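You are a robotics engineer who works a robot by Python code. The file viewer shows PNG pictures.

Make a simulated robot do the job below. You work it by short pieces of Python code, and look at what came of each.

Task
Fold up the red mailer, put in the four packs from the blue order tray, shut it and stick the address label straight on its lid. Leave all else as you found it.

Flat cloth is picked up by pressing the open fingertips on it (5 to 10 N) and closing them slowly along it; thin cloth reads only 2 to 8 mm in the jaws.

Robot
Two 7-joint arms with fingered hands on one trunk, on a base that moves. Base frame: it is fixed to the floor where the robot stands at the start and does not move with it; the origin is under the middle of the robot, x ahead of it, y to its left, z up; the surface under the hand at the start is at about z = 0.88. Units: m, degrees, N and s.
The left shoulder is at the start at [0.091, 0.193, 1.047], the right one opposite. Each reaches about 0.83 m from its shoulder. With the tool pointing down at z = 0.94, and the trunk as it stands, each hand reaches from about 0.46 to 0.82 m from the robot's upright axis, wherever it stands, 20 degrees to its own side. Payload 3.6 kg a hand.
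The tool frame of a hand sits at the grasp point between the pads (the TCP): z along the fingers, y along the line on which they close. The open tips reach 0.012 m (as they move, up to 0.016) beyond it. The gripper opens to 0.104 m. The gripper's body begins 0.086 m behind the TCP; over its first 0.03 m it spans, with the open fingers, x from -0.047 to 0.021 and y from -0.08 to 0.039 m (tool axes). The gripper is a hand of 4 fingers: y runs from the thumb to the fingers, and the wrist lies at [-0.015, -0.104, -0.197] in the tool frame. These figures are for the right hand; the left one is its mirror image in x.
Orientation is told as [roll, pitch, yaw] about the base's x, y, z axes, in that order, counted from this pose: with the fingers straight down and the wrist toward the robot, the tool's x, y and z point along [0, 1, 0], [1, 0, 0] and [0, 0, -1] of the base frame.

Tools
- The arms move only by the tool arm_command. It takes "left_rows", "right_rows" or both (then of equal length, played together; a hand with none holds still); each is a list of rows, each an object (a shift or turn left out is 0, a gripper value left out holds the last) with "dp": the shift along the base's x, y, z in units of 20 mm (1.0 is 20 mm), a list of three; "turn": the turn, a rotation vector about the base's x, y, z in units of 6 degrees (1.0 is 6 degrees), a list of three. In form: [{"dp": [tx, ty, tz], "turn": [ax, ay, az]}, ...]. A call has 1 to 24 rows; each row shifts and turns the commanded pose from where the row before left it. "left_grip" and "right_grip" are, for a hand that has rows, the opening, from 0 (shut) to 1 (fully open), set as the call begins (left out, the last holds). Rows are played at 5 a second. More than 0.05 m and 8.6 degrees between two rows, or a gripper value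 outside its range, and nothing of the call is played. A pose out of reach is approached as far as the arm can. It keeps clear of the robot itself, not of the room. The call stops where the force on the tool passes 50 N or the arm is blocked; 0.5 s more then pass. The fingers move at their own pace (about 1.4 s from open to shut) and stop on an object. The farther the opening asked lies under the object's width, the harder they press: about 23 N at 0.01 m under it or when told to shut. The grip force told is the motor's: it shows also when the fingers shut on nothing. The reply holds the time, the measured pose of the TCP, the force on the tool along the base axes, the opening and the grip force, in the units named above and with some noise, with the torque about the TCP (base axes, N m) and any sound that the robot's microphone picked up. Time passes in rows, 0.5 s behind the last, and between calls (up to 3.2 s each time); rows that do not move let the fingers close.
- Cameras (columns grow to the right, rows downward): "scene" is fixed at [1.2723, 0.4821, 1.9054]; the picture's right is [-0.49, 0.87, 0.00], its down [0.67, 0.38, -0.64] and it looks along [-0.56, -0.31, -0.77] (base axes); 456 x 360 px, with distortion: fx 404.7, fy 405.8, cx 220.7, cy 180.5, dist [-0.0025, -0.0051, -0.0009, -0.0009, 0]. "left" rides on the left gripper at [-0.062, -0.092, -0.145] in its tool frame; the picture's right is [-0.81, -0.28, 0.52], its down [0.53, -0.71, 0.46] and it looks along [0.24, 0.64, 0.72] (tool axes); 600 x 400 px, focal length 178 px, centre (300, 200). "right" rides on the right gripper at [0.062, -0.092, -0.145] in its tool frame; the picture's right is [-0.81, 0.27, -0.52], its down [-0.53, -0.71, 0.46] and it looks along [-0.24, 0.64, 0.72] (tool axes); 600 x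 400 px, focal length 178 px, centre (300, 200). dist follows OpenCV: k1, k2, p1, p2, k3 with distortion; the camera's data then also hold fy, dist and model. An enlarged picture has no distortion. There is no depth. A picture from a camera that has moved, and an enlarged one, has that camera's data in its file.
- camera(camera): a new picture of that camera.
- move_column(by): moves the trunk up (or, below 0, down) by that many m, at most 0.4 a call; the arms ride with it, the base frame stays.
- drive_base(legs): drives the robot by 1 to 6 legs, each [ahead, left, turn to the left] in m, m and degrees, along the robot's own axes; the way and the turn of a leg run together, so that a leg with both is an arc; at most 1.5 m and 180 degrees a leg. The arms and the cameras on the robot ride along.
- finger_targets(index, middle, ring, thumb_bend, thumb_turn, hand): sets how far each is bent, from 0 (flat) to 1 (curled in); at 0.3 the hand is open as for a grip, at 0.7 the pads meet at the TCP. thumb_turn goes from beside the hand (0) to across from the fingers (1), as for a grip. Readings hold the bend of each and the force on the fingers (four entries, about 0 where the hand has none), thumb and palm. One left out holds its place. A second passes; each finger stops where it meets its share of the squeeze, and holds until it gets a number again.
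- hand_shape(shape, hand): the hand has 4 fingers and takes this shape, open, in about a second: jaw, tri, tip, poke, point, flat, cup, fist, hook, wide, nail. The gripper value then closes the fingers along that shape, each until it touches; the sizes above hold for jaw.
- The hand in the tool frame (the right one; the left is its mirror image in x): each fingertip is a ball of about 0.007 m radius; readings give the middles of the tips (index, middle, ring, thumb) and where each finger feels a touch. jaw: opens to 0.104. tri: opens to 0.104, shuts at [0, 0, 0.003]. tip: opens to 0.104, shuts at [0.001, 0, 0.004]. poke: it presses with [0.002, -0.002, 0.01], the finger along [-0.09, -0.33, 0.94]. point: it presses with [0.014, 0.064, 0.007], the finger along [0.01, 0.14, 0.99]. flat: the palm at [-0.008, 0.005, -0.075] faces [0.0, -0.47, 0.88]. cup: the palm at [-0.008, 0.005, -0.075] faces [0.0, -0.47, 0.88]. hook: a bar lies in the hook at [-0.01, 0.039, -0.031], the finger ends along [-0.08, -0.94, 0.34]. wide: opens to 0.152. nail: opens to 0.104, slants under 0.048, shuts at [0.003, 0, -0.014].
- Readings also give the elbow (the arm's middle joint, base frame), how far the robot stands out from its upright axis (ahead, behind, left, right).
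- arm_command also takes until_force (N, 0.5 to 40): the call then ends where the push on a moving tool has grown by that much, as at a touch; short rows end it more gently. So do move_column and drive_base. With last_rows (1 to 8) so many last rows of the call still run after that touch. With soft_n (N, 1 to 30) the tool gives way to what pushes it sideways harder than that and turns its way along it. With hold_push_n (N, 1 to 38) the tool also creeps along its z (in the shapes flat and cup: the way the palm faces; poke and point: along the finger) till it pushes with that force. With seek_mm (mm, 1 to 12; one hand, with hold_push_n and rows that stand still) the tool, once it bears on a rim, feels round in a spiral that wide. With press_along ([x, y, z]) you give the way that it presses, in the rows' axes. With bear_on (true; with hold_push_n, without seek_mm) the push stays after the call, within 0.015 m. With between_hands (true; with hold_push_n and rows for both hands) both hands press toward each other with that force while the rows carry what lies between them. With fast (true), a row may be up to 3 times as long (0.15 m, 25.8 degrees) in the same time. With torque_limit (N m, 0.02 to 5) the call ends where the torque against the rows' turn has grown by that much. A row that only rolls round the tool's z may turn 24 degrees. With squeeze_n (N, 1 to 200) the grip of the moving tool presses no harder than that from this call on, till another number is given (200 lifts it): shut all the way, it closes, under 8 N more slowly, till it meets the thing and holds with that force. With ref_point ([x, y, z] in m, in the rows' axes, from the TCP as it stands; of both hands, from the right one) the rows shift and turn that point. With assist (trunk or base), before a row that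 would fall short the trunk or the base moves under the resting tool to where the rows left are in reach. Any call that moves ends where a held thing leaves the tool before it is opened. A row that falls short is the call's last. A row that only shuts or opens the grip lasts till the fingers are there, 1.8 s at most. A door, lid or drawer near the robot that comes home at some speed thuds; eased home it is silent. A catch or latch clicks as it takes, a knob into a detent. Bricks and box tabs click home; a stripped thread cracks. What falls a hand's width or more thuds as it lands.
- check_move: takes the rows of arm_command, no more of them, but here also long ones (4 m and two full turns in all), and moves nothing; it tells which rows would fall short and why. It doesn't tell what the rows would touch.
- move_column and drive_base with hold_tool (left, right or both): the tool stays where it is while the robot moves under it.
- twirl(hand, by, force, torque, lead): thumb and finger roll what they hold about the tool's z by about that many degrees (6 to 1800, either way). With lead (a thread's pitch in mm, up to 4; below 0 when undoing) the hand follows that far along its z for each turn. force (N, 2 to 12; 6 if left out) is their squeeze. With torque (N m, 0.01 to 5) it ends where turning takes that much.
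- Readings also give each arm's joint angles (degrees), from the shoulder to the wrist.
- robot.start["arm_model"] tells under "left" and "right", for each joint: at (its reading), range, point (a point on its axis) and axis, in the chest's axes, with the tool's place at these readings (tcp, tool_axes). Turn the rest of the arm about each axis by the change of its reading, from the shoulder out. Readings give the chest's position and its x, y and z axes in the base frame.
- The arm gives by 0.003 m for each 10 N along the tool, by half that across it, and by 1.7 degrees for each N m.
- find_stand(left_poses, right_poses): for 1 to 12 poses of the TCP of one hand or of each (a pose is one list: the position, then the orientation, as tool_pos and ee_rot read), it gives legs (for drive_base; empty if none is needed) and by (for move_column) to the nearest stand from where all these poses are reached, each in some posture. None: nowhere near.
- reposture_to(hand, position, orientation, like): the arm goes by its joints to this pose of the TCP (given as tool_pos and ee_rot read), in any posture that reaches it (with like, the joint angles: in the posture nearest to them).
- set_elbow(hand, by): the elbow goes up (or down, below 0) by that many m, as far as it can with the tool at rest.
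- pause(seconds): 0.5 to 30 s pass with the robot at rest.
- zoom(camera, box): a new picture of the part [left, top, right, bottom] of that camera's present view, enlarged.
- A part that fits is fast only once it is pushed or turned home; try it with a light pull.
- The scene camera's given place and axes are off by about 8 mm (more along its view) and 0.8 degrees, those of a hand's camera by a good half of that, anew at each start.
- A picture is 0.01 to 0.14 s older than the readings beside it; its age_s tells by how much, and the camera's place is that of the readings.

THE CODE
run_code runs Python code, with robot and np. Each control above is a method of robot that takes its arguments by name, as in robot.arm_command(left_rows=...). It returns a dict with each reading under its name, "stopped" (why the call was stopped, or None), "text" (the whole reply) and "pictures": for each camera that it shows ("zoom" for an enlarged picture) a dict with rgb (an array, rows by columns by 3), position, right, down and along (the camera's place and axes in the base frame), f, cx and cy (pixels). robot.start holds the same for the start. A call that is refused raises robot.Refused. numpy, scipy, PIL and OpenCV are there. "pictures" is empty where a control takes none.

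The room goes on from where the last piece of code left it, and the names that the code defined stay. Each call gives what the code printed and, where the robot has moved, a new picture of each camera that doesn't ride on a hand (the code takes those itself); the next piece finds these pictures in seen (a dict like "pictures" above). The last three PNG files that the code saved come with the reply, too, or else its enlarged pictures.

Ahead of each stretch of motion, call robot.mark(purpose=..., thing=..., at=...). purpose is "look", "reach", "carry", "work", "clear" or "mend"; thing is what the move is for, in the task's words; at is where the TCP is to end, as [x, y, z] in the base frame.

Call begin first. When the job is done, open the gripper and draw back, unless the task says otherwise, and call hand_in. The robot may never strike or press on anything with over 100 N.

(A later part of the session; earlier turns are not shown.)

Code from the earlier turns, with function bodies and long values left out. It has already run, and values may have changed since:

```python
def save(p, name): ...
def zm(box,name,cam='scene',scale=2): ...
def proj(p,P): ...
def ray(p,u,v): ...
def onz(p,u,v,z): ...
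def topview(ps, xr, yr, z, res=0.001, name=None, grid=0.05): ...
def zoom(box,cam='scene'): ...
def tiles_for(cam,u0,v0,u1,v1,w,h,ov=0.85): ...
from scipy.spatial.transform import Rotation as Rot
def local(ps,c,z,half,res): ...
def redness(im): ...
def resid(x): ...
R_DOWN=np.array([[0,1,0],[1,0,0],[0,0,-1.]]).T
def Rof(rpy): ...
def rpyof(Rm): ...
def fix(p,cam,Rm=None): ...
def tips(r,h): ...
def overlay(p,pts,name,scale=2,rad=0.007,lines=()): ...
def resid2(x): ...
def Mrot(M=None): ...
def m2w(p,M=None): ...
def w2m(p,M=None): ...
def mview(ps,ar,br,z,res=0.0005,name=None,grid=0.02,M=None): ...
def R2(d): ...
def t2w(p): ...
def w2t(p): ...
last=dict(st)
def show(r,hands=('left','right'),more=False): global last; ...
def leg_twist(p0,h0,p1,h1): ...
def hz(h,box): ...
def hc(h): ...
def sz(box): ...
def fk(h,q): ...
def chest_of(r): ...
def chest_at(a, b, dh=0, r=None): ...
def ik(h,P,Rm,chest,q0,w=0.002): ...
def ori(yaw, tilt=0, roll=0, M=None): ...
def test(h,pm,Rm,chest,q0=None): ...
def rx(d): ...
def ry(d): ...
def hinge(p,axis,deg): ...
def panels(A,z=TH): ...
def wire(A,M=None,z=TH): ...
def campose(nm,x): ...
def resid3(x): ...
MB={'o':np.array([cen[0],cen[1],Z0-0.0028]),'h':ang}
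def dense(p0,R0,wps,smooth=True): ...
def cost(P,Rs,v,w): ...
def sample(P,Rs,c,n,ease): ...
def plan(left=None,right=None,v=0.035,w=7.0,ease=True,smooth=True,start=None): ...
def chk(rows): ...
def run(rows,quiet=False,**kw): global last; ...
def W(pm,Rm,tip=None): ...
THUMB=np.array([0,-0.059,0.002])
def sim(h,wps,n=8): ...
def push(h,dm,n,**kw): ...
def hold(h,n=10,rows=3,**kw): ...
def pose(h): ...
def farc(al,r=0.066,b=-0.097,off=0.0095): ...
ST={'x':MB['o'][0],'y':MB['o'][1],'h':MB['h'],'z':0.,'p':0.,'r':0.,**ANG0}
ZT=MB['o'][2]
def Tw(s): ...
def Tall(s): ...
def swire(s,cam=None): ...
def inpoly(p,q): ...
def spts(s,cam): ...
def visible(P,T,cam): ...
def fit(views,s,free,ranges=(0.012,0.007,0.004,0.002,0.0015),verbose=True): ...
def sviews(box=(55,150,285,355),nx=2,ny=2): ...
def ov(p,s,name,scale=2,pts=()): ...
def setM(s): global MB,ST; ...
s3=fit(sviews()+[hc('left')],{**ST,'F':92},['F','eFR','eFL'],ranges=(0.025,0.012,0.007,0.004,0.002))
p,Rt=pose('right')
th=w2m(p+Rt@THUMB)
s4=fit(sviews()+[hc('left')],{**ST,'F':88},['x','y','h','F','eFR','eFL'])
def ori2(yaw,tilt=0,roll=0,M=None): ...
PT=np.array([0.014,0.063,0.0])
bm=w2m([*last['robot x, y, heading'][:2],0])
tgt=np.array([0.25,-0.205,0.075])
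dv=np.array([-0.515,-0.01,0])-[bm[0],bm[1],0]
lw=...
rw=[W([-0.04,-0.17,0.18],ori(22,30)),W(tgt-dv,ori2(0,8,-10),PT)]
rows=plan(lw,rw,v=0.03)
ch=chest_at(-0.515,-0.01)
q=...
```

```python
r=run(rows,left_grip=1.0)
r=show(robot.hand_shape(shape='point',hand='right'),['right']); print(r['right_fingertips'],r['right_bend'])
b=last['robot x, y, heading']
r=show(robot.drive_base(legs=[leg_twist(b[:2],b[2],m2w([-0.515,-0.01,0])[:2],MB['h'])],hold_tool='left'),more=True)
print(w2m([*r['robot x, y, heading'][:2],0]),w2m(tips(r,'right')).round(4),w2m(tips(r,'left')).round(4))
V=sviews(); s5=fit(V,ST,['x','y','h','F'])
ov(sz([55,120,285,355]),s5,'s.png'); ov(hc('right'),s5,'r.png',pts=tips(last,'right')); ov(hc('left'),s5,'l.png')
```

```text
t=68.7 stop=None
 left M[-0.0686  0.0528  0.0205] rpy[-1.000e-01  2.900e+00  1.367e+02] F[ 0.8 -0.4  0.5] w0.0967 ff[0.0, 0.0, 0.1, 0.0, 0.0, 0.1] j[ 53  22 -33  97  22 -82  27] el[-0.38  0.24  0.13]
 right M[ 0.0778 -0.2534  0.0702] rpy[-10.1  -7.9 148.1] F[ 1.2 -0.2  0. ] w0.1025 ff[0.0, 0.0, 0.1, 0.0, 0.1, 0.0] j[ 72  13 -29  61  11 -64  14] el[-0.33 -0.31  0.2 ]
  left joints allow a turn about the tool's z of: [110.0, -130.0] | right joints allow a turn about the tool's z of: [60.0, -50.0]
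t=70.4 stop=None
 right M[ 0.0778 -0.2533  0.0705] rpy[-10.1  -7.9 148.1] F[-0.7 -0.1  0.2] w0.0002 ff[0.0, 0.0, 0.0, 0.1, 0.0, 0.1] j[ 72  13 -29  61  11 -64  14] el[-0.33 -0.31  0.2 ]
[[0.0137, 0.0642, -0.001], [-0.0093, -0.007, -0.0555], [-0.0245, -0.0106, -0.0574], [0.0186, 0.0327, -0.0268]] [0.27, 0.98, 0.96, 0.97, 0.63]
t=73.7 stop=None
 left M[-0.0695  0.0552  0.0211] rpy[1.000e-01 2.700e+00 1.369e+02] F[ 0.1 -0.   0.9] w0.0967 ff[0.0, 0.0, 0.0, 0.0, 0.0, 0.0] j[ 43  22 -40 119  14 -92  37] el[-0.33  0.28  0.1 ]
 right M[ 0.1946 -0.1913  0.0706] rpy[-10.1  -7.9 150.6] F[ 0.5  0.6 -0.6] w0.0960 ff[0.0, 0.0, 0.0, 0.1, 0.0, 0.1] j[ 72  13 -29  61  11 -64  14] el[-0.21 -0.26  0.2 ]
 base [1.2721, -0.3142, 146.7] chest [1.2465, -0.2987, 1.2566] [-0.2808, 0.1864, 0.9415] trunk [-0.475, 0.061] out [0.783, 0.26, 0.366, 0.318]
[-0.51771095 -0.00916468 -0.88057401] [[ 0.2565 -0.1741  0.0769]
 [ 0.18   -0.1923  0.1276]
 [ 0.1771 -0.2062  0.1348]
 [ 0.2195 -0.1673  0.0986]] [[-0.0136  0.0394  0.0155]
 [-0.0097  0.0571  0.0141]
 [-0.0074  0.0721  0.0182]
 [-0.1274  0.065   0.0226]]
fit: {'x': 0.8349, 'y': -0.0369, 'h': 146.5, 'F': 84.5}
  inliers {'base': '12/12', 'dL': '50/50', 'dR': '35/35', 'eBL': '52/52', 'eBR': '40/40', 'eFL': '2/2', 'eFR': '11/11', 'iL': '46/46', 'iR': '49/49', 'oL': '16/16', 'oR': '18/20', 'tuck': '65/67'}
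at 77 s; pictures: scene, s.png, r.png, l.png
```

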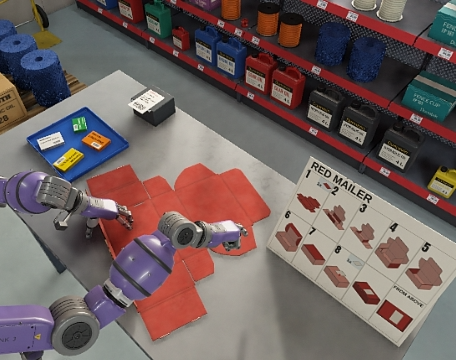

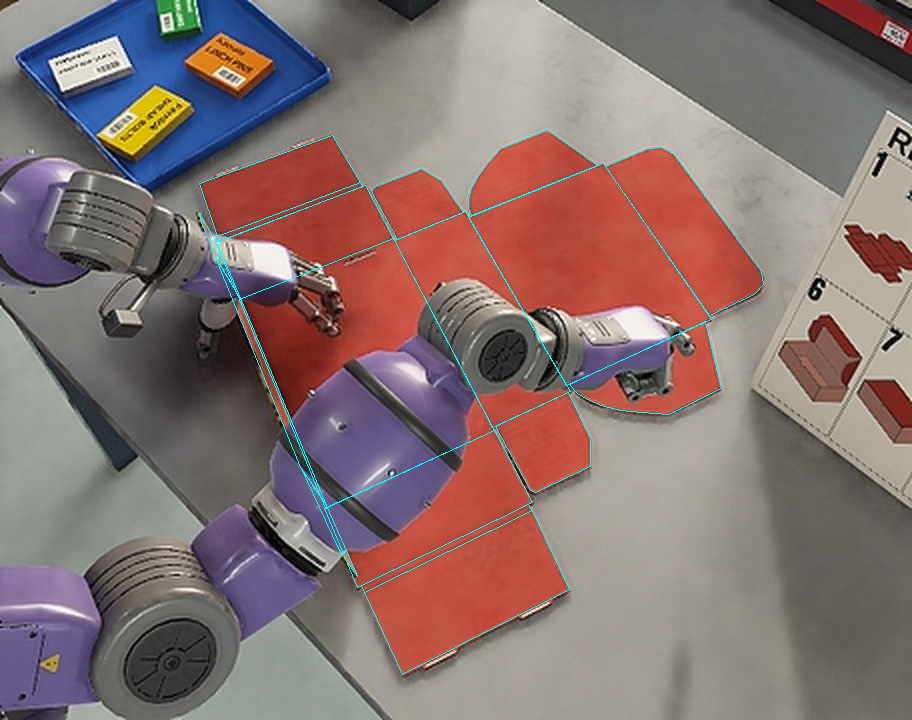

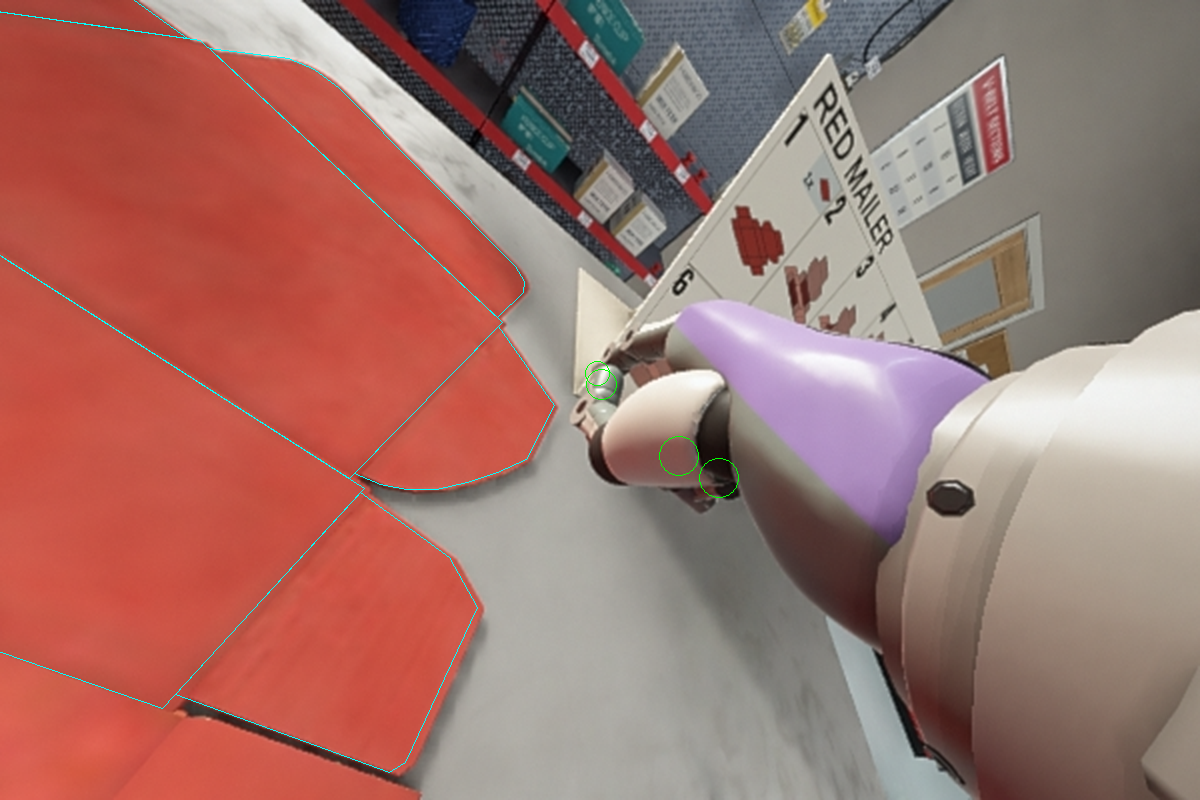

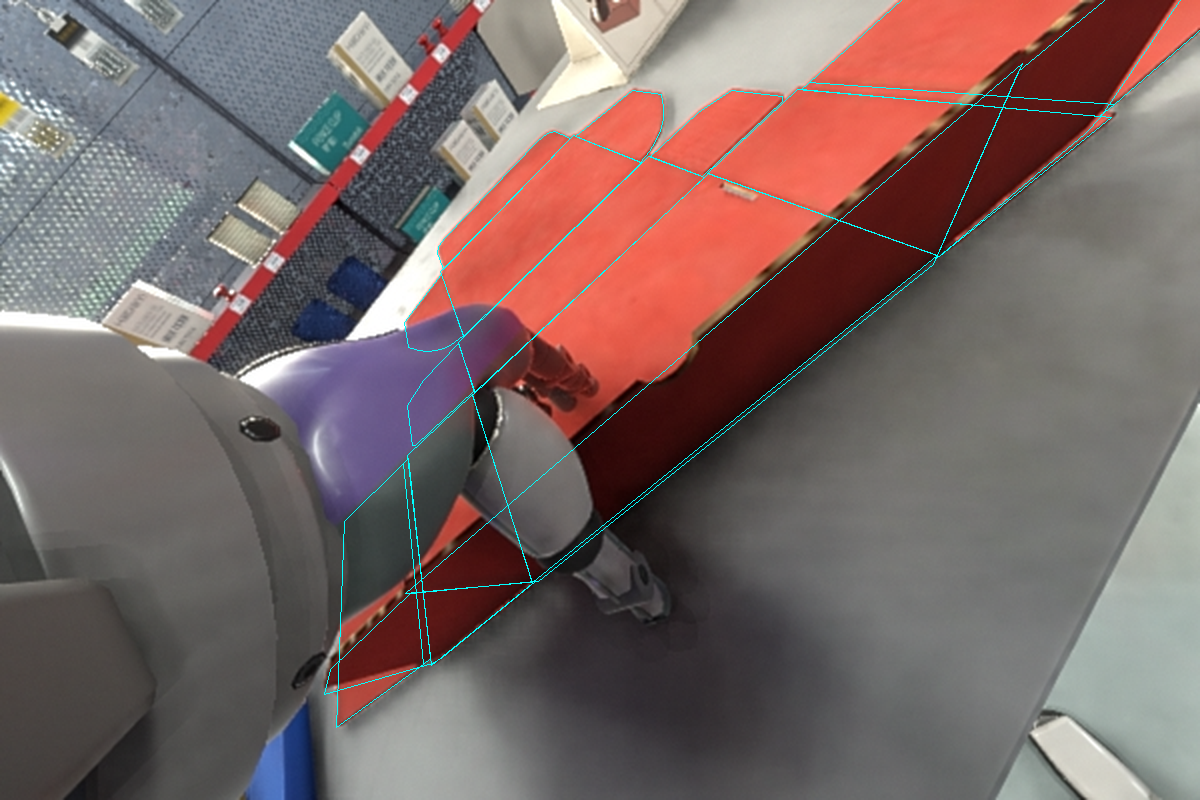

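```python
setM(s5)
PT=np.array([0.0137,0.0642,-0.001])
robot.mark(purpose='reach',thing='lid of the red mailer',at=W([0.245,-0.197,0.007],ori2(0,8,-10),PT)[0].tolist())
Rs=ori2(0,8,-10)
r=run(plan([W([-0.0685,0.055,0.0175],ori(-10,-3))],[W([0.248,-0.195,0.035],Rs,PT),W([0.245,-0.1975,0.0115],Rs,PT)],v=0.018))
r=hold('left',22,rows=4); print(w2m(tips(r,'left')).round(4),r.get('left_touch'))
r=push('right',[0,0,-0.007],5,until_force=1.5)
print(w2m(tips(r,'right')).round(4),r.get('right_touch'),r['right_fingertips'])
ov(hz('right',[240,165,345,235]),ST,'r.png',pts=tips(last,'right')[:1])
ov(sz([195,225,255,275]),ST,'s.png',pts=tips(last,'right')[:1])
```

```text
t=79.2 stop=None
 left M[-0.066   0.0542  0.0177] rpy[  0.    2.8 136.4] F[-0.  -0.1 -0.1] w0.0967 ff[0.0, 0.0, 0.0, 0.0, 0.0, 0.0] j[ 43  23 -40 118  14 -91  36] el[-0.33  0.29  0.11]
 right M[ 0.1821 -0.2116  0.004 ] rpy[ -9.9  -7.9 147.9] F[0.2 0.4 0.1] w0.0960 ff[0.0, 0.1, 0.0, 0.1, 0.0, 0.0] j[ 66  13 -29  59   7 -56  18] el[-0.23 -0.26  0.17]
  left joints allow a turn about the tool's z of: [220.0, -70.0] | right joints allow a turn about the tool's z of: [60.0, -50.0]
t=80.7 stop=None
 left M[-0.0656  0.0561  0.0139] rpy[1.000e-01 4.000e-01 1.366e+02] F[-5.   1.5 20.5] w0.0957 ff[0.1, 19.7, 0.0, 0.0, 0.6, 0.0] j[ 41  23 -40 119  11 -88  37] el[-0.34  0.29  0.1 ]
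  left joints allow a turn about the tool's z of: [220.0, -80.0]
[[-0.0096  0.0401  0.0106]
 [-0.0064  0.057   0.0102]
 [-0.0033  0.0728  0.0134]
 [-0.1246  0.0669  0.0126]] [None, [0.0096, 0.0598, 0.0114], None, [-0.0081, -0.0231, -0.0679]]
t=83.4 stop=stopped in row 5 (right hand): the force on the tool changed by as much as was asked; the commanded pose now lies on the row's line, as far along as the tool got
 right M[ 0.1818 -0.2131 -0.0016] rpy[ -9.8  -8.2 147.9] F[-0.7  0.3  1.4] w0.0002 ff[1.7, 0.0, 0.0, 0.0, 0.0, 0.0] j[ 66  13 -29  57   7 -55  18] el[-0.23 -0.26  0.17]
  right joints allow a turn about the tool's z of: [50.0, -50.0] | stopped in row 5 (right hand): the force on the tool changed by as much as was asked; the commanded pose now lies on the row's line, as far along as the tool got
[[ 0.2443 -0.1981  0.0053]
 [ 0.1668 -0.2139  0.0553]
 [ 0.1633 -0.2276  0.0625]
 [ 0.2076 -0.1905  0.0267]] [[0.0158, 0.0615, 0.0063], None, None, None] [[0.0137, 0.0632, -0.0002], [-0.0103, -0.0067, -0.0575], [-0.0251, -0.0095, -0.0627], [0.0176, 0.0301, -0.0276]]
at 84 s; pictures: scene, r.png, s.png
```

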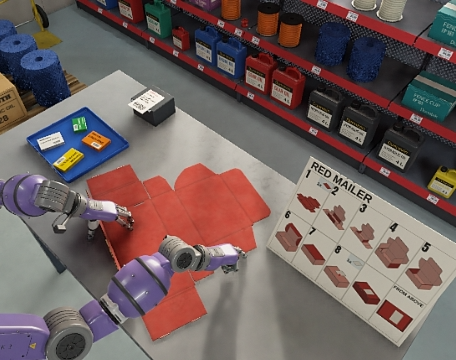

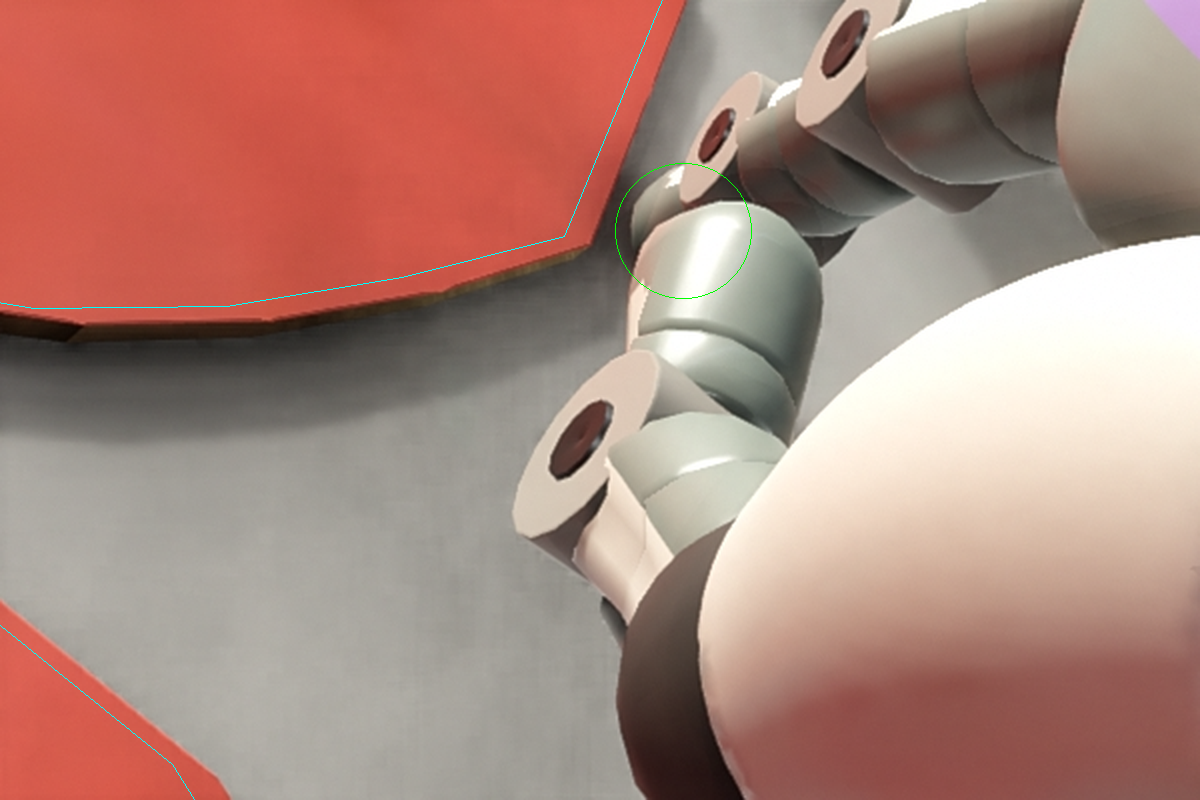

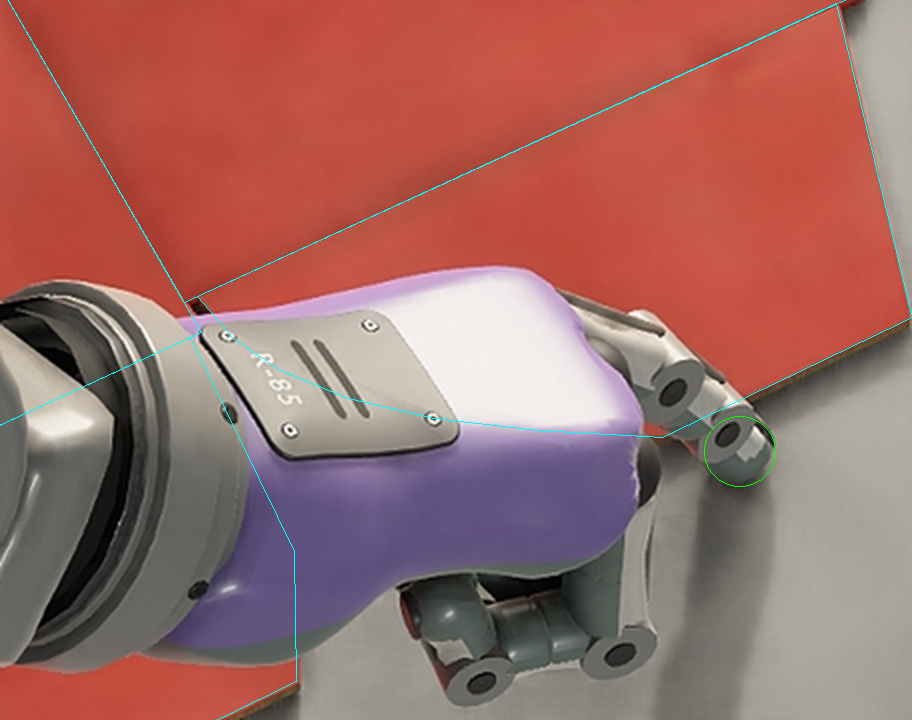

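```python
robot.mark(purpose='work',thing='lid of the red mailer',at=W([0.245,-0.19,0.03],ori2(0,8,35),PT)[0].tolist())
def scoop_rows(axis_m,angs,zs,still=4):
    ax=Mrot()@np.asarray(axis_m,float); rows=[{}]*still
    for i in range(1,len(angs)): rows=rows+[{'dp':[0,0,(zs[i]-zs[i-1])/0.02],'turn':(ax*(angs[i]-angs[i-1])/6).tolist()}]
    return rows
rows=scoop_rows([1,0,0],[-10,-6,-2,2,6,10,14,18],[0,0,0.0005,0.0015,0.003,0.005,0.0075,0.0105],still=5)
ref=pose('right')[1]@PT
r=show(robot.arm_command(right_rows=rows,hold_push_n=3.5,press_along=(Mrot()@[0,1,0]).tolist(),ref_point=ref.tolist()))
print(w2m(tips(r,'right')).round(4),r.get('right_touch'),r['right_fingertips'])
ov(hz('right',[215,145,365,245]),ST,'r.png',pts=tips(last,'right')[:1])
ov(sz([185,215,265,280]),ST,'s.png',pts=tips(last,'right')[:1])
```

```text
t=86.5 stop=None
 left M[-0.0642  0.054   0.0115] rpy[  0.   -0.4 136.5] F[-1.3  0.8 21.6] w0.0992 ff[0.2, 20.1, 0.0, 0.1, 0.9, 0.0] j[ 41  23 -40 119  11 -87  37] el[-0.34  0.29  0.1 ]
 right M[ 0.1824 -0.1955  0.0022] rpy[ 18.3  -7.5 143.8] F[0.3 0.2 0.7] w0.0002 ff[0.0, 0.0, 0.1, 0.1, 0.0, 0.1] j[ 64  15 -17  53  35 -48   7] el[-0.24 -0.27  0.18]
  right joints allow a turn about the tool's z of: [70.0, -30.0]
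[[ 0.245  -0.1855  0.0149]
 [ 0.1677 -0.2227  0.0523]
 [ 0.1642 -0.2382  0.0522]
 [ 0.2084 -0.1887  0.0376]] None [[0.0137, 0.0632, -0.0002], [-0.0103, -0.0067, -0.0575], [-0.0251, -0.0095, -0.0627], [0.0176, 0.0301, -0.0276]]
at 86 s; pictures: scene, r.png, s.png
```

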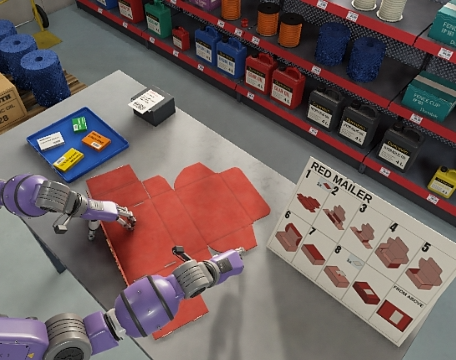

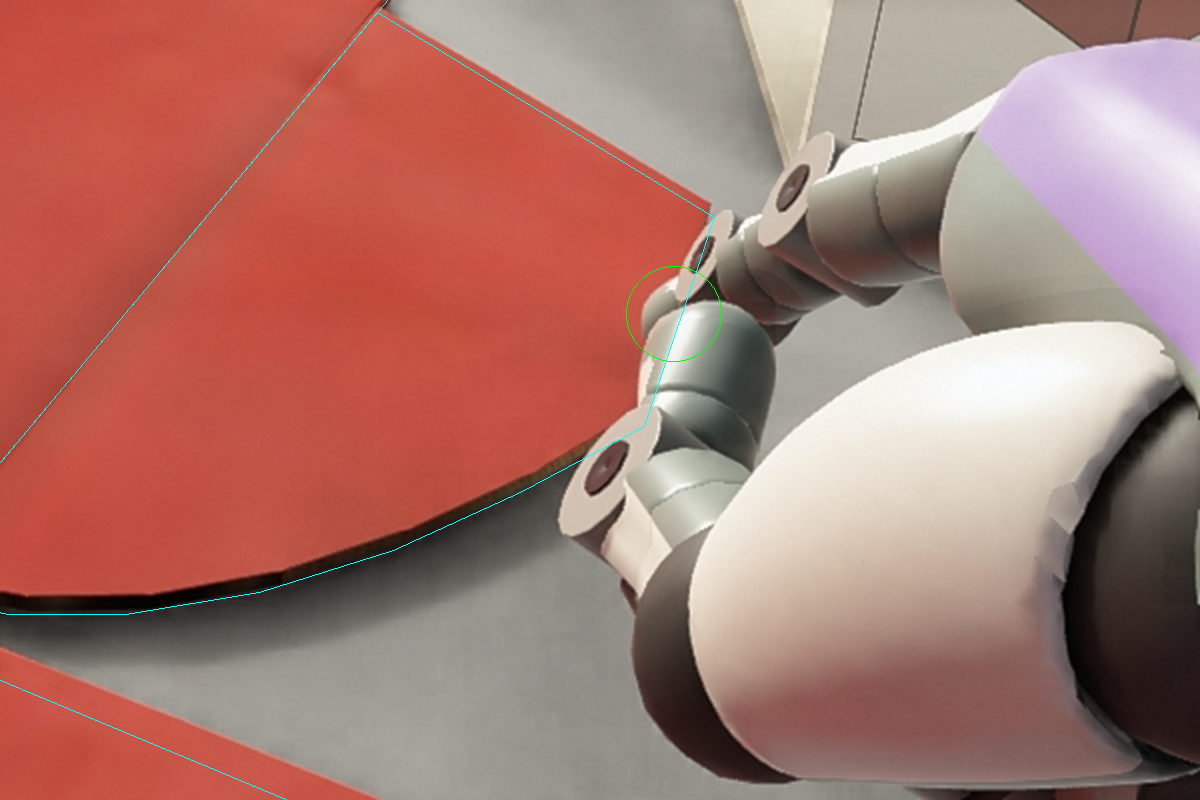

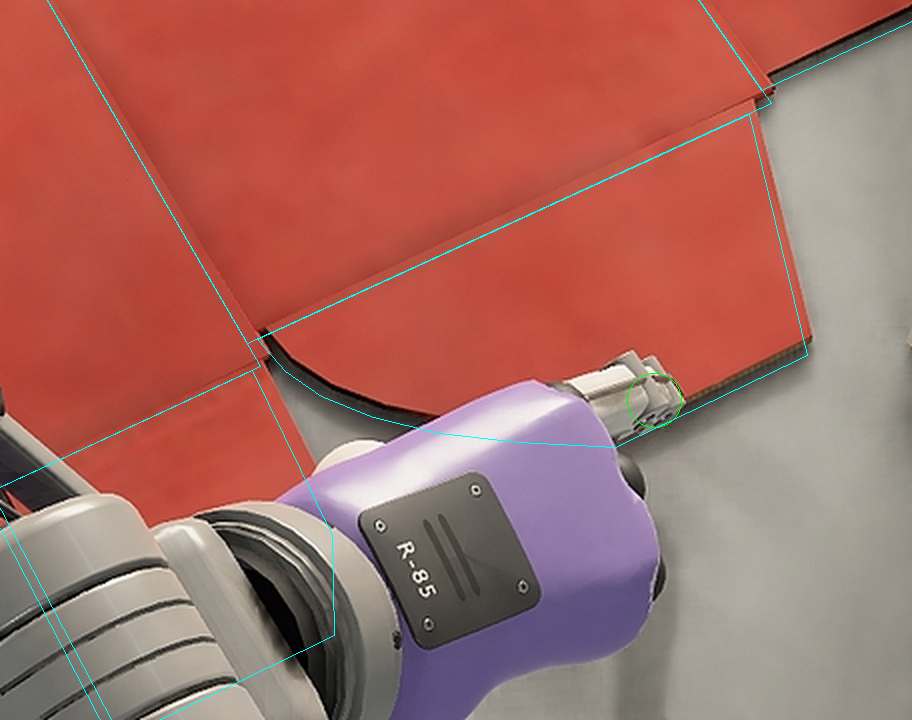

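```python
s6=fit(sviews((55,120,285,355))+[hc('left')],ST,['x','y','h','F']); print(w2m([s6['x'],s6['y'],ZT])); setM(s6)
def axes(z,y,M=None):
    z=np.asarray(z,float); z=z/np.linalg.norm(z); y=np.asarray(y,float); y=y-z*(y@z); y/=np.linalg.norm(y)
    return Mrot(M)@np.stack([np.cross(y,z),y,z],1)
def side(phi,slope,yaw=0,s=1):
    c=np.radians; z=np.array([np.sin(c(yaw))*np.cos(c(slope)),s*np.cos(c(yaw))*np.cos(c(slope)),-np.sin(c(slope))])
    return axes(z,[np.cos(c(phi)),0,np.sin(c(phi))])
IDX=np.array([0.006,0.0585,0.003]); RING=np.array([-0.0285,0.0595,0.0])
Rin=side(-40,15)
lw=[W([-0.075,0.04,0.021],ori(-7,2)),W([-0.0835,-0.005,0.021],ori(0,5.5))]
rw=[W([0.235,-0.205,0.035],ori2(0,5,40),PT),W([0.228-0.03,-0.215,0.046],Rin,IDX)]
rows=plan(lw,rw,v=0.02); chk(rows); sim('right',rw,3); sim('left',lw,1)
ch=chest_of(last); q=np.array(last['right_joint angles'])
for pm,Rm in (([0.198,-0.215,0.046],Rin),([0.198,-0.145,0.046],Rin),([0.15,-0.14,0.12],side(-30,10)),([0.07,-0.135,0.14],side(-15,10)),([0.0,-0.135,0.12],side(0,10))):
    q=test('right',np.array(pm)-Mrot().T@Rm@IDX,Rm,ch,q)
test('left',[-0.1135,-0.005,0.07],ori2(0,5.5,-12),ch); test('left',[-0.1135,-0.005,0.014],ori2(0,-2,0),ch)
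```

```text
fit: {'x': 0.833, 'y': -0.0358, 'h': 147.3, 'F': 88.2}
  inliers {'F': '27/29', 'base': '47/50', 'dL': '63/72', 'dR': '40/74', 'eBL': '58/58', 'eBR': '27/50', 'eFL': '24/26', 'eFR': '9/21', 'iL': '63/63', 'iR': '43/59', 'oL': '32/32', 'oR': '32/36', 'tuck': '81/134'}
[0.00218834 0.00021339 0.        ]
check(12 rows): every row is in reach
left fingertips at the last pose, as now bent (base frame): [[0.863, -0.043, 0.895], [0.848, -0.054, 0.895], [0.844, -0.071, 0.898], [0.959, -0.112, 0.891]]
right fingertips at the last pose, as now bent (base frame): [[0.777, 0.258, 0.931], [0.862, 0.262, 0.97], [0.876, 0.261, 0.962], [0.807, 0.263, 0.961]]
[ 0.178 -0.198  0.002] [ 64  15 -17  54  35 -49   8] 0.000 0.0 el [-0.24 -0.27  0.17] wr [ 0.05 -0.27  0.17]
[ 0.17  -0.211  0.024] [ 69  16  -4  38  61 -55  -9] 0.000 0.0 el [-0.23 -0.28  0.2 ] wr [ 0.05 -0.35  0.16]
[ 0.161 -0.211  0.049] [ 75  17  -2  30  62 -64  10] 0.000 0.0 el [-0.22 -0.29  0.22] wr [ 0.06 -0.37  0.17]
[ 0.149 -0.21   0.078] [ 76  18   0  28  64 -73  31] 0.000 0.0 el [-0.21 -0.3   0.23] wr [ 0.06 -0.39  0.18]
[-0.065  0.055  0.005] [ 40  23 -40 118  10 -86  37] 0.000 0.0 el [-0.34  0.29  0.1 ] wr [-0.17  0.09  0.2 ]
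[-0.083 -0.005  0.021] [ 40  12 -49 119 -10 -95  49] 0.000 0.0 el [-0.34  0.23  0.08] wr [-0.21  0.01  0.21]
right [ 0.149 -0.21   0.078] q [ 76  17   4  28  60 -74  30] err 0.0000 0.0 elbow [-0.21 -0.29  0.23] wrist [ 0.06 -0.39  0.18]
right [ 0.149 -0.14   0.078] q [ 69  11   2  44  57 -73  42] err 0.0000 0.0 elbow [-0.23 -0.26  0.19] wrist [ 0.06 -0.32  0.18]
right [ 0.096 -0.139  0.144] q [ 56  12   7  74  63 -80  48] err 0.0000 0.0 elbow [-0.27 -0.27  0.14] wrist [-0.   -0.33  0.22]
right [ 0.012 -0.136  0.15 ] q [ 38  10  13  98  70 -79  40] err 0.0000 0.0 elbow [-0.35 -0.26  0.09] wrist [-0.09 -0.33  0.2 ]
right [-0.058 -0.139  0.115] q [ 24   6  20 104  80 -77  17] err 0.0000 0.0 elbow [-0.43 -0.24  0.06] wrist [-0.16 -0.34  0.13]
left [-0.114 -0.005  0.07 ] q [ 36  14 -42 132  -3 -97  51] err 0.0000 0.0 elbow [-0.36  0.24  0.08] wrist [-0.24  0.05  0.25]
left [-0.114 -0.005  0.014] q [  39   11  -48  120   -4 -102   49] err 0.0000 0.0 elbow [-0.35  0.23  0.08] wrist [-0.21  0.01  0.21]
at 86 s; pictures: scene, 273_zoom.png, 274_zoom.png, 275_zoom.png
```

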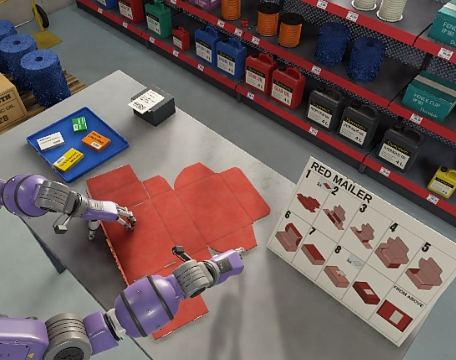

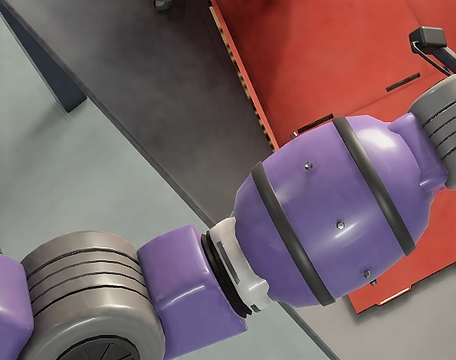

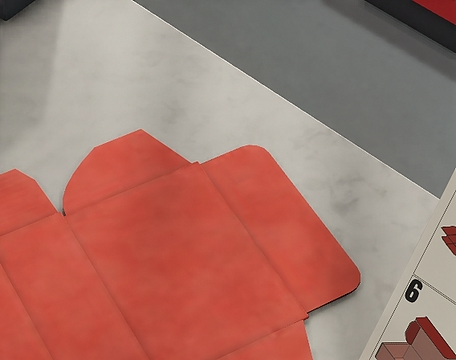

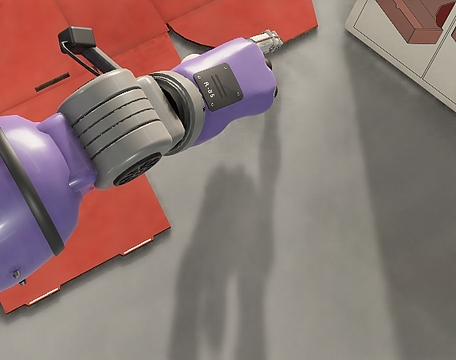

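```python
CMDR={'left':ori(-10,-3,M={'o':MB['o'],'h':146.5}),'right':None}
def pose(h):
    p=np.asarray(last[h+'_tool_pos'],float); Rm=Rof(last[h+'_ee_rot']); F=np.asarray(last[h+'_force'],float)
    if np.linalg.norm(F)>2.5:
        Ft=Rm.T@F; p=p-Rm@(Ft*[0.00015,0.00015,0.0003])
        if CMDR.get(h) is not None and Rot.from_matrix(CMDR[h]@Rm.T).magnitude()<np.radians(6): Rm=CMDR[h]
    return p,Rm
def go(left=None,right=None,v=0.03,w=7.0,ease=True,smooth=True,check=False,quiet=False,**kw):
    rows=plan(left,right,v,w,ease,smooth)
    if check:
        c=robot.check_move(**{a:b for a,b in rows.items()}) if len(next(iter(rows.values())))<=24 else chk(rows)
        if 'every row is in reach' not in c['text']: print('NOT MOVED:',c['text']); raise RuntimeError('reach')
    r=run(rows,quiet,**kw)
    for h,wps in (('left',left),('right',right)):
        if wps: CMDR[h]=None if r['stopped'] else wps[-1][1]
    return r
robot.mark(purpose='reach',thing='front wall of the red mailer',at=lw[-1][0].tolist())
r=go(lw,rw,v=0.02,check=True)
r=show(robot.hand_shape(shape='jaw',hand='right'),['right'])
r=show(robot.arm_command(left_rows=[{}],left_grip=0.0),['left'])
print(w2m(tips(r,'left')).round(4),r.get('left_touch'),r['left_grasp_force']); print(w2m(tips(r,'right')).round(4))
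s7=fit(sviews((55,120,285,355))+[hc('left')],ST,['x','y','h','F']); print(w2m([s7['x'],s7['y'],ZT]))
ov(sz([55,120,285,355]),s7,'s.png'); ov(hc('left'),s7,'l.png'); ov(hc('right'),s7,'r.png')
```

```text
t=90.1 stop=None
 left M[-0.0876 -0.0048  0.0139] rpy[  0.2  -5.3 147.3] F[ 0.2 -0.7  0.1] w0.1036 ff[0.0, 0.1, 0.1, 0.0, 0.0, 0.1] j[ 38  12 -49 119 -11 -94  49] el[-0.35  0.24  0.08]
 right M[ 0.1468 -0.2087  0.078 ] rpy[ 71.1  37.1 135.3] F[ 0.4 -0.4  0.8] w0.0002 ff[0.0, 0.0, 0.1, 0.0, 0.1, 0.1] j[ 75  18   0  30  65 -73  32] el[-0.21 -0.3   0.22]
  left joints allow a turn about the tool's z of: [250.0, -60.0] | right joints allow a turn about the tool's z of: [10.0, -20.0]
t=91.0 stop=None
 right M[ 0.147  -0.2087  0.0781] rpy[ 71.1  37.1 135.4] F[ 0.3  1.4 -0.6] w0.0952 ff[0.1, 0.1, 0.1, 0.0, 0.1, 0.2] j[ 75  18   0  30  65 -73  32] el[-0.22 -0.3   0.23]
t=96.7 stop=None
 left M[-0.0875 -0.0049  0.0136] rpy[  0.3  -5.4 147.2] F[-0.2 -0.4  0. ] w0.0291 ff[0.0, 14.0, 0.1, 0.0, 10.7, 0.0] j[ 38  12 -49 119 -11 -94  49] el[-0.35  0.24  0.08]
  left joints allow a turn about the tool's z of: [250.0, -60.0]
[[-0.051  -0.0099  0.0104]
 [-0.074   0.0057  0.0108]
 [-0.059   0.022   0.0166]
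 [-0.0875 -0.0058  0.0128]] [None, [0.0094, 0.0086, 0.0061], None, [-0.0009, 0.0061, -0.0006]] 23.1
[[ 0.196  -0.2137  0.0475]
 [ 0.1866 -0.2168  0.0329]
 [ 0.1767 -0.2237  0.0218]
 [ 0.1005 -0.1979  0.1138]]
fit: {'x': 0.8269, 'y': -0.0356, 'h': 150.0, 'F': 91.0}
  inliers {'F': '20/21', 'base': '34/47', 'dL': '4/26', 'dR': '12/21', 'eBL': '26/44', 'eBR': '33/68', 'eFL': '3/4', 'eFR': '24/36', 'iL': '16/42', 'iR': '8/26', 'oL': '23/35', 'oR': '30/56', 'tuck': '27/70'}
[0.00522816 0.00310807 0.        ]
at 101 s; pictures: scene, s.png, l.png, r.png
```

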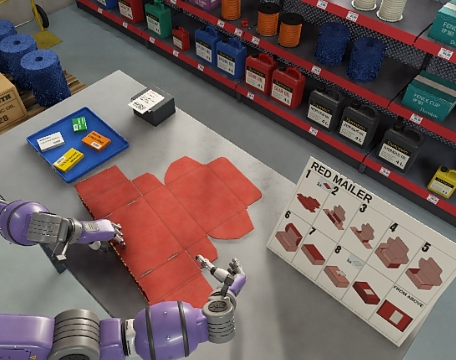

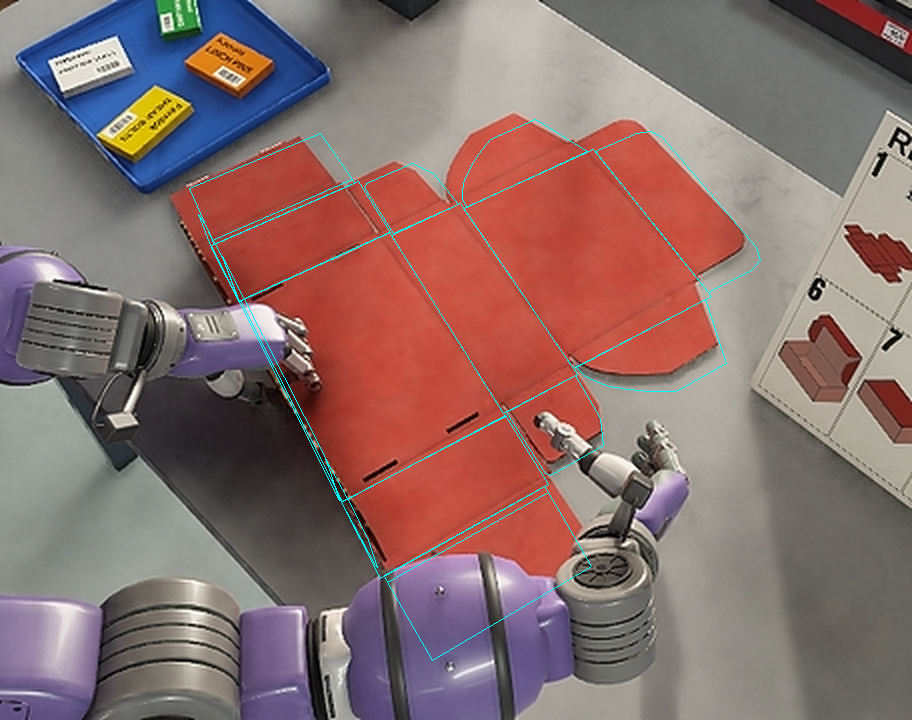

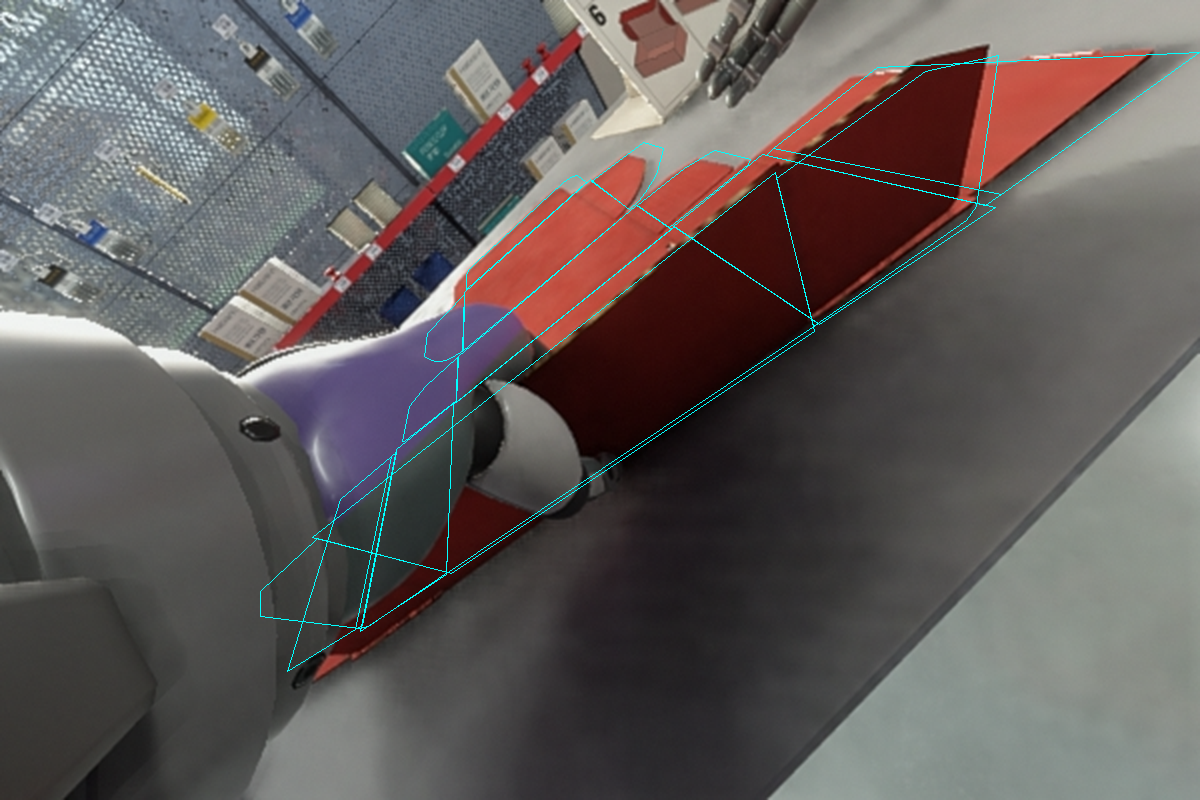

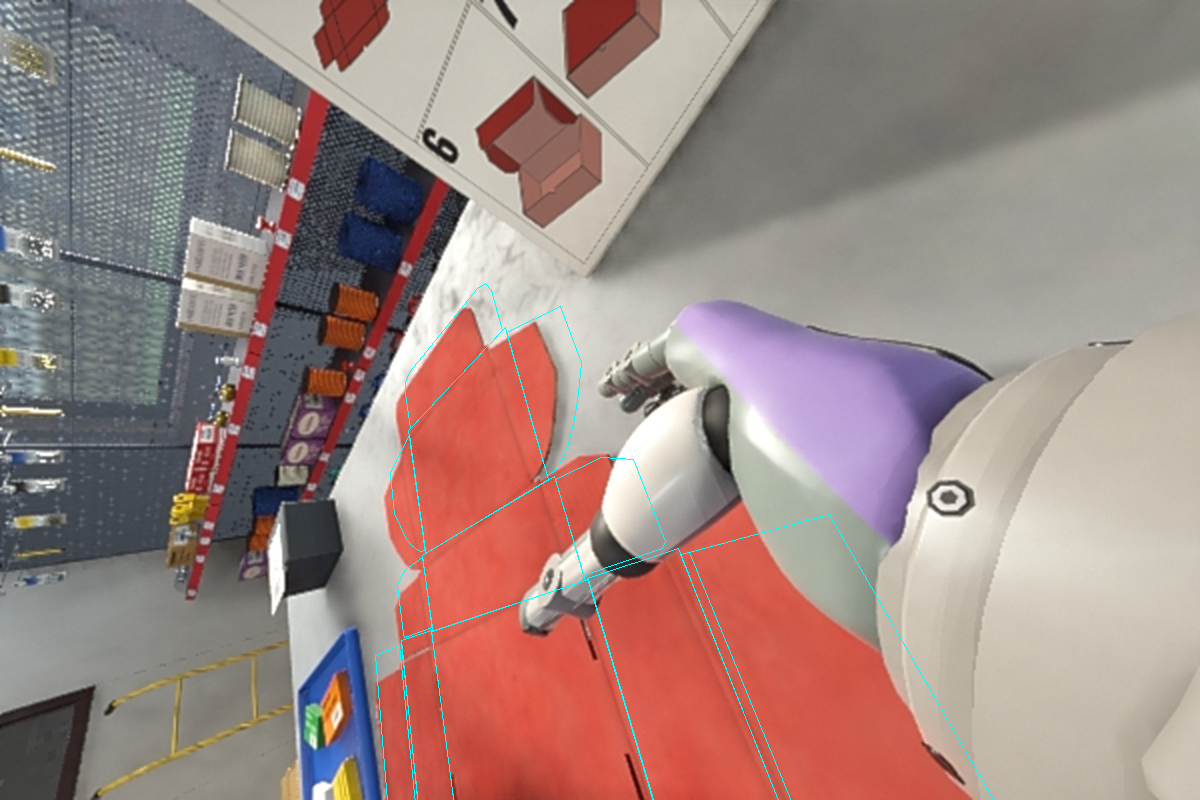

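```python
print(last['left_bend'],last['left_fingertips'],last['left_finger forces'],last['left_torque'])
V=sviews((55,120,285,355))+[hc('left'),hc('right')]
s7=fit(V,{**ST,'h':152.5,'x':0.829,'y':-0.042},['x','y','h','F'],ranges=(0.02,0.012,0.007,0.004,0.002,0.0015)); print(w2m([s7['x'],s7['y'],ZT]))
ov(sz([55,120,285,355]),s7,'s.png'); ov(sz([95,220,150,263]),s7,'s2.png',pts=tips(last,'left'))
```

```text
[0.45, 0.66, 0.54, 0.74, 1.0] [[-0.005, 0.0361, 0.0066], [0.0106, 0.0132, 0.0041], [0.027, 0.0286, -0.0001], [-0.0009, 0.0, 0.0008]] [0.0, 14.0, 0.1, 0.0, 10.7, 0.0] [-0.06, 0.12, -0.09]
fit: {'x': 0.8276, 'y': -0.0447, 'h': 156.1, 'F': 89.1}
  inliers {'F': '6/13', 'base': '53/82', 'dL': '93/115', 'dR': '64/113', 'eBL': '74/89', 'eBR': '61/94', 'eFL': '36/42', 'eFR': '29/42', 'iL': '65/76', 'iR': '31/55', 'oL': '47/64', 'oR': '51/64', 'tuck': '128/198'}
[-0.00026828  0.01041571  0.        ]
at 107 s; pictures: s.png, s2.png
```

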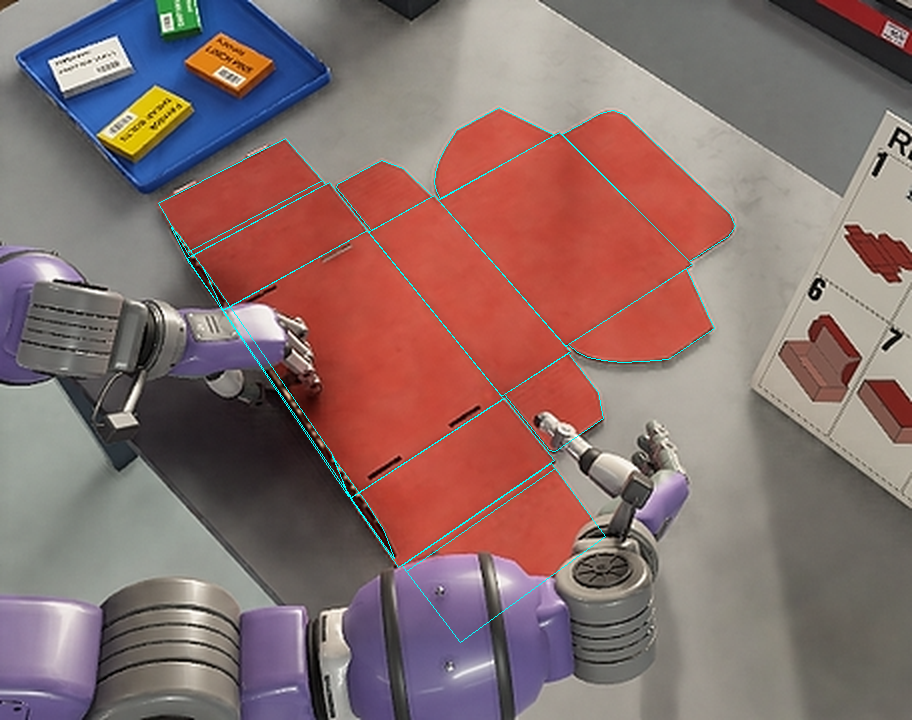

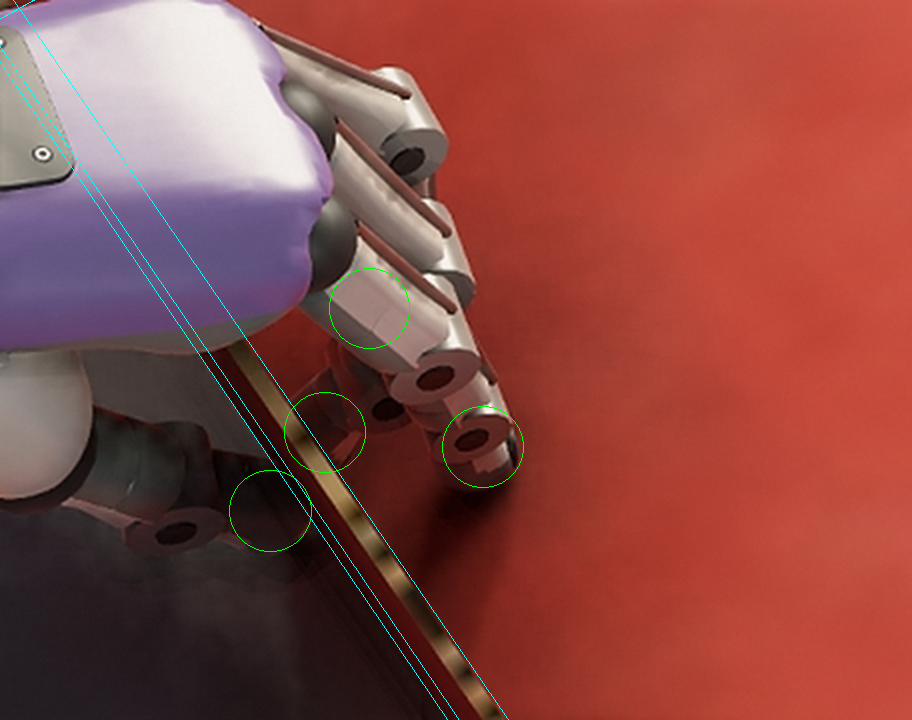

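```python
robot.mark(purpose='mend',thing='front wall of the red mailer',at=list(last['left_tool_pos']))
r=show(robot.finger_targets(index=0.8,ring=0.8,hand='left'),['left'])
print(last['left_bend'],last['left_fingertips'],last.get('left_touch'))
V=sviews((55,120,285,355))
s8=fit(V,{**s7,'h':154},['x','y','h','F'],ranges=(0.02,0.012,0.007,0.004,0.002,0.0015)); print(w2m([s8['x'],s8['y'],ZT]))
ov(sz([55,120,285,355]),s8,'s.png'); ov(sz([95,220,150,263]),s8,'s2.png',pts=tips(last,'left'))
```

```text
t=108.9 stop=None
 left M[-0.0875 -0.005   0.0135] rpy[ 1.000e-01 -5.400e+00  1.471e+02] F[-0.1 -0.8 -0.4] w0.0179 ff[1.0, 8.3, 4.1, 0.0, 12.4, 0.0] j[ 38  13 -49 119 -10 -94  49] el[-0.35  0.23  0.08]
[0.49, 0.7, 0.74, 0.73, 1.0] [[-0.005, 0.032, 0.0064], [0.0088, 0.0089, 0.0013], [0.027, 0.0002, -0.0086], [-0.0028, -0.0008, 0.0015]] [[-0.0092, 0.0344, 0.0134], [0.006, 0.0041, 0.0034], [0.0241, -0.0026, -0.0073], [-0.0009, 0.0039, 0.0007]]
fit: {'x': 0.8326, 'y': -0.0315, 'h': 158.0, 'F': 94.3}
  inliers {'F': '8/16', 'base': '2/2', 'dL': '15/17', 'eBL': '0/2', 'eBR': '7/9', 'eFL': '1/2', 'eFR': '0/1', 'iL': '1/1', 'iR': '1/1', 'oL': '1/1', 'oR': '5/6', 'tuck': '5/15'}
[ 0.00266461 -0.00344899  0.        ]
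at 112 s; pictures: scene, s.png, s2.png
```

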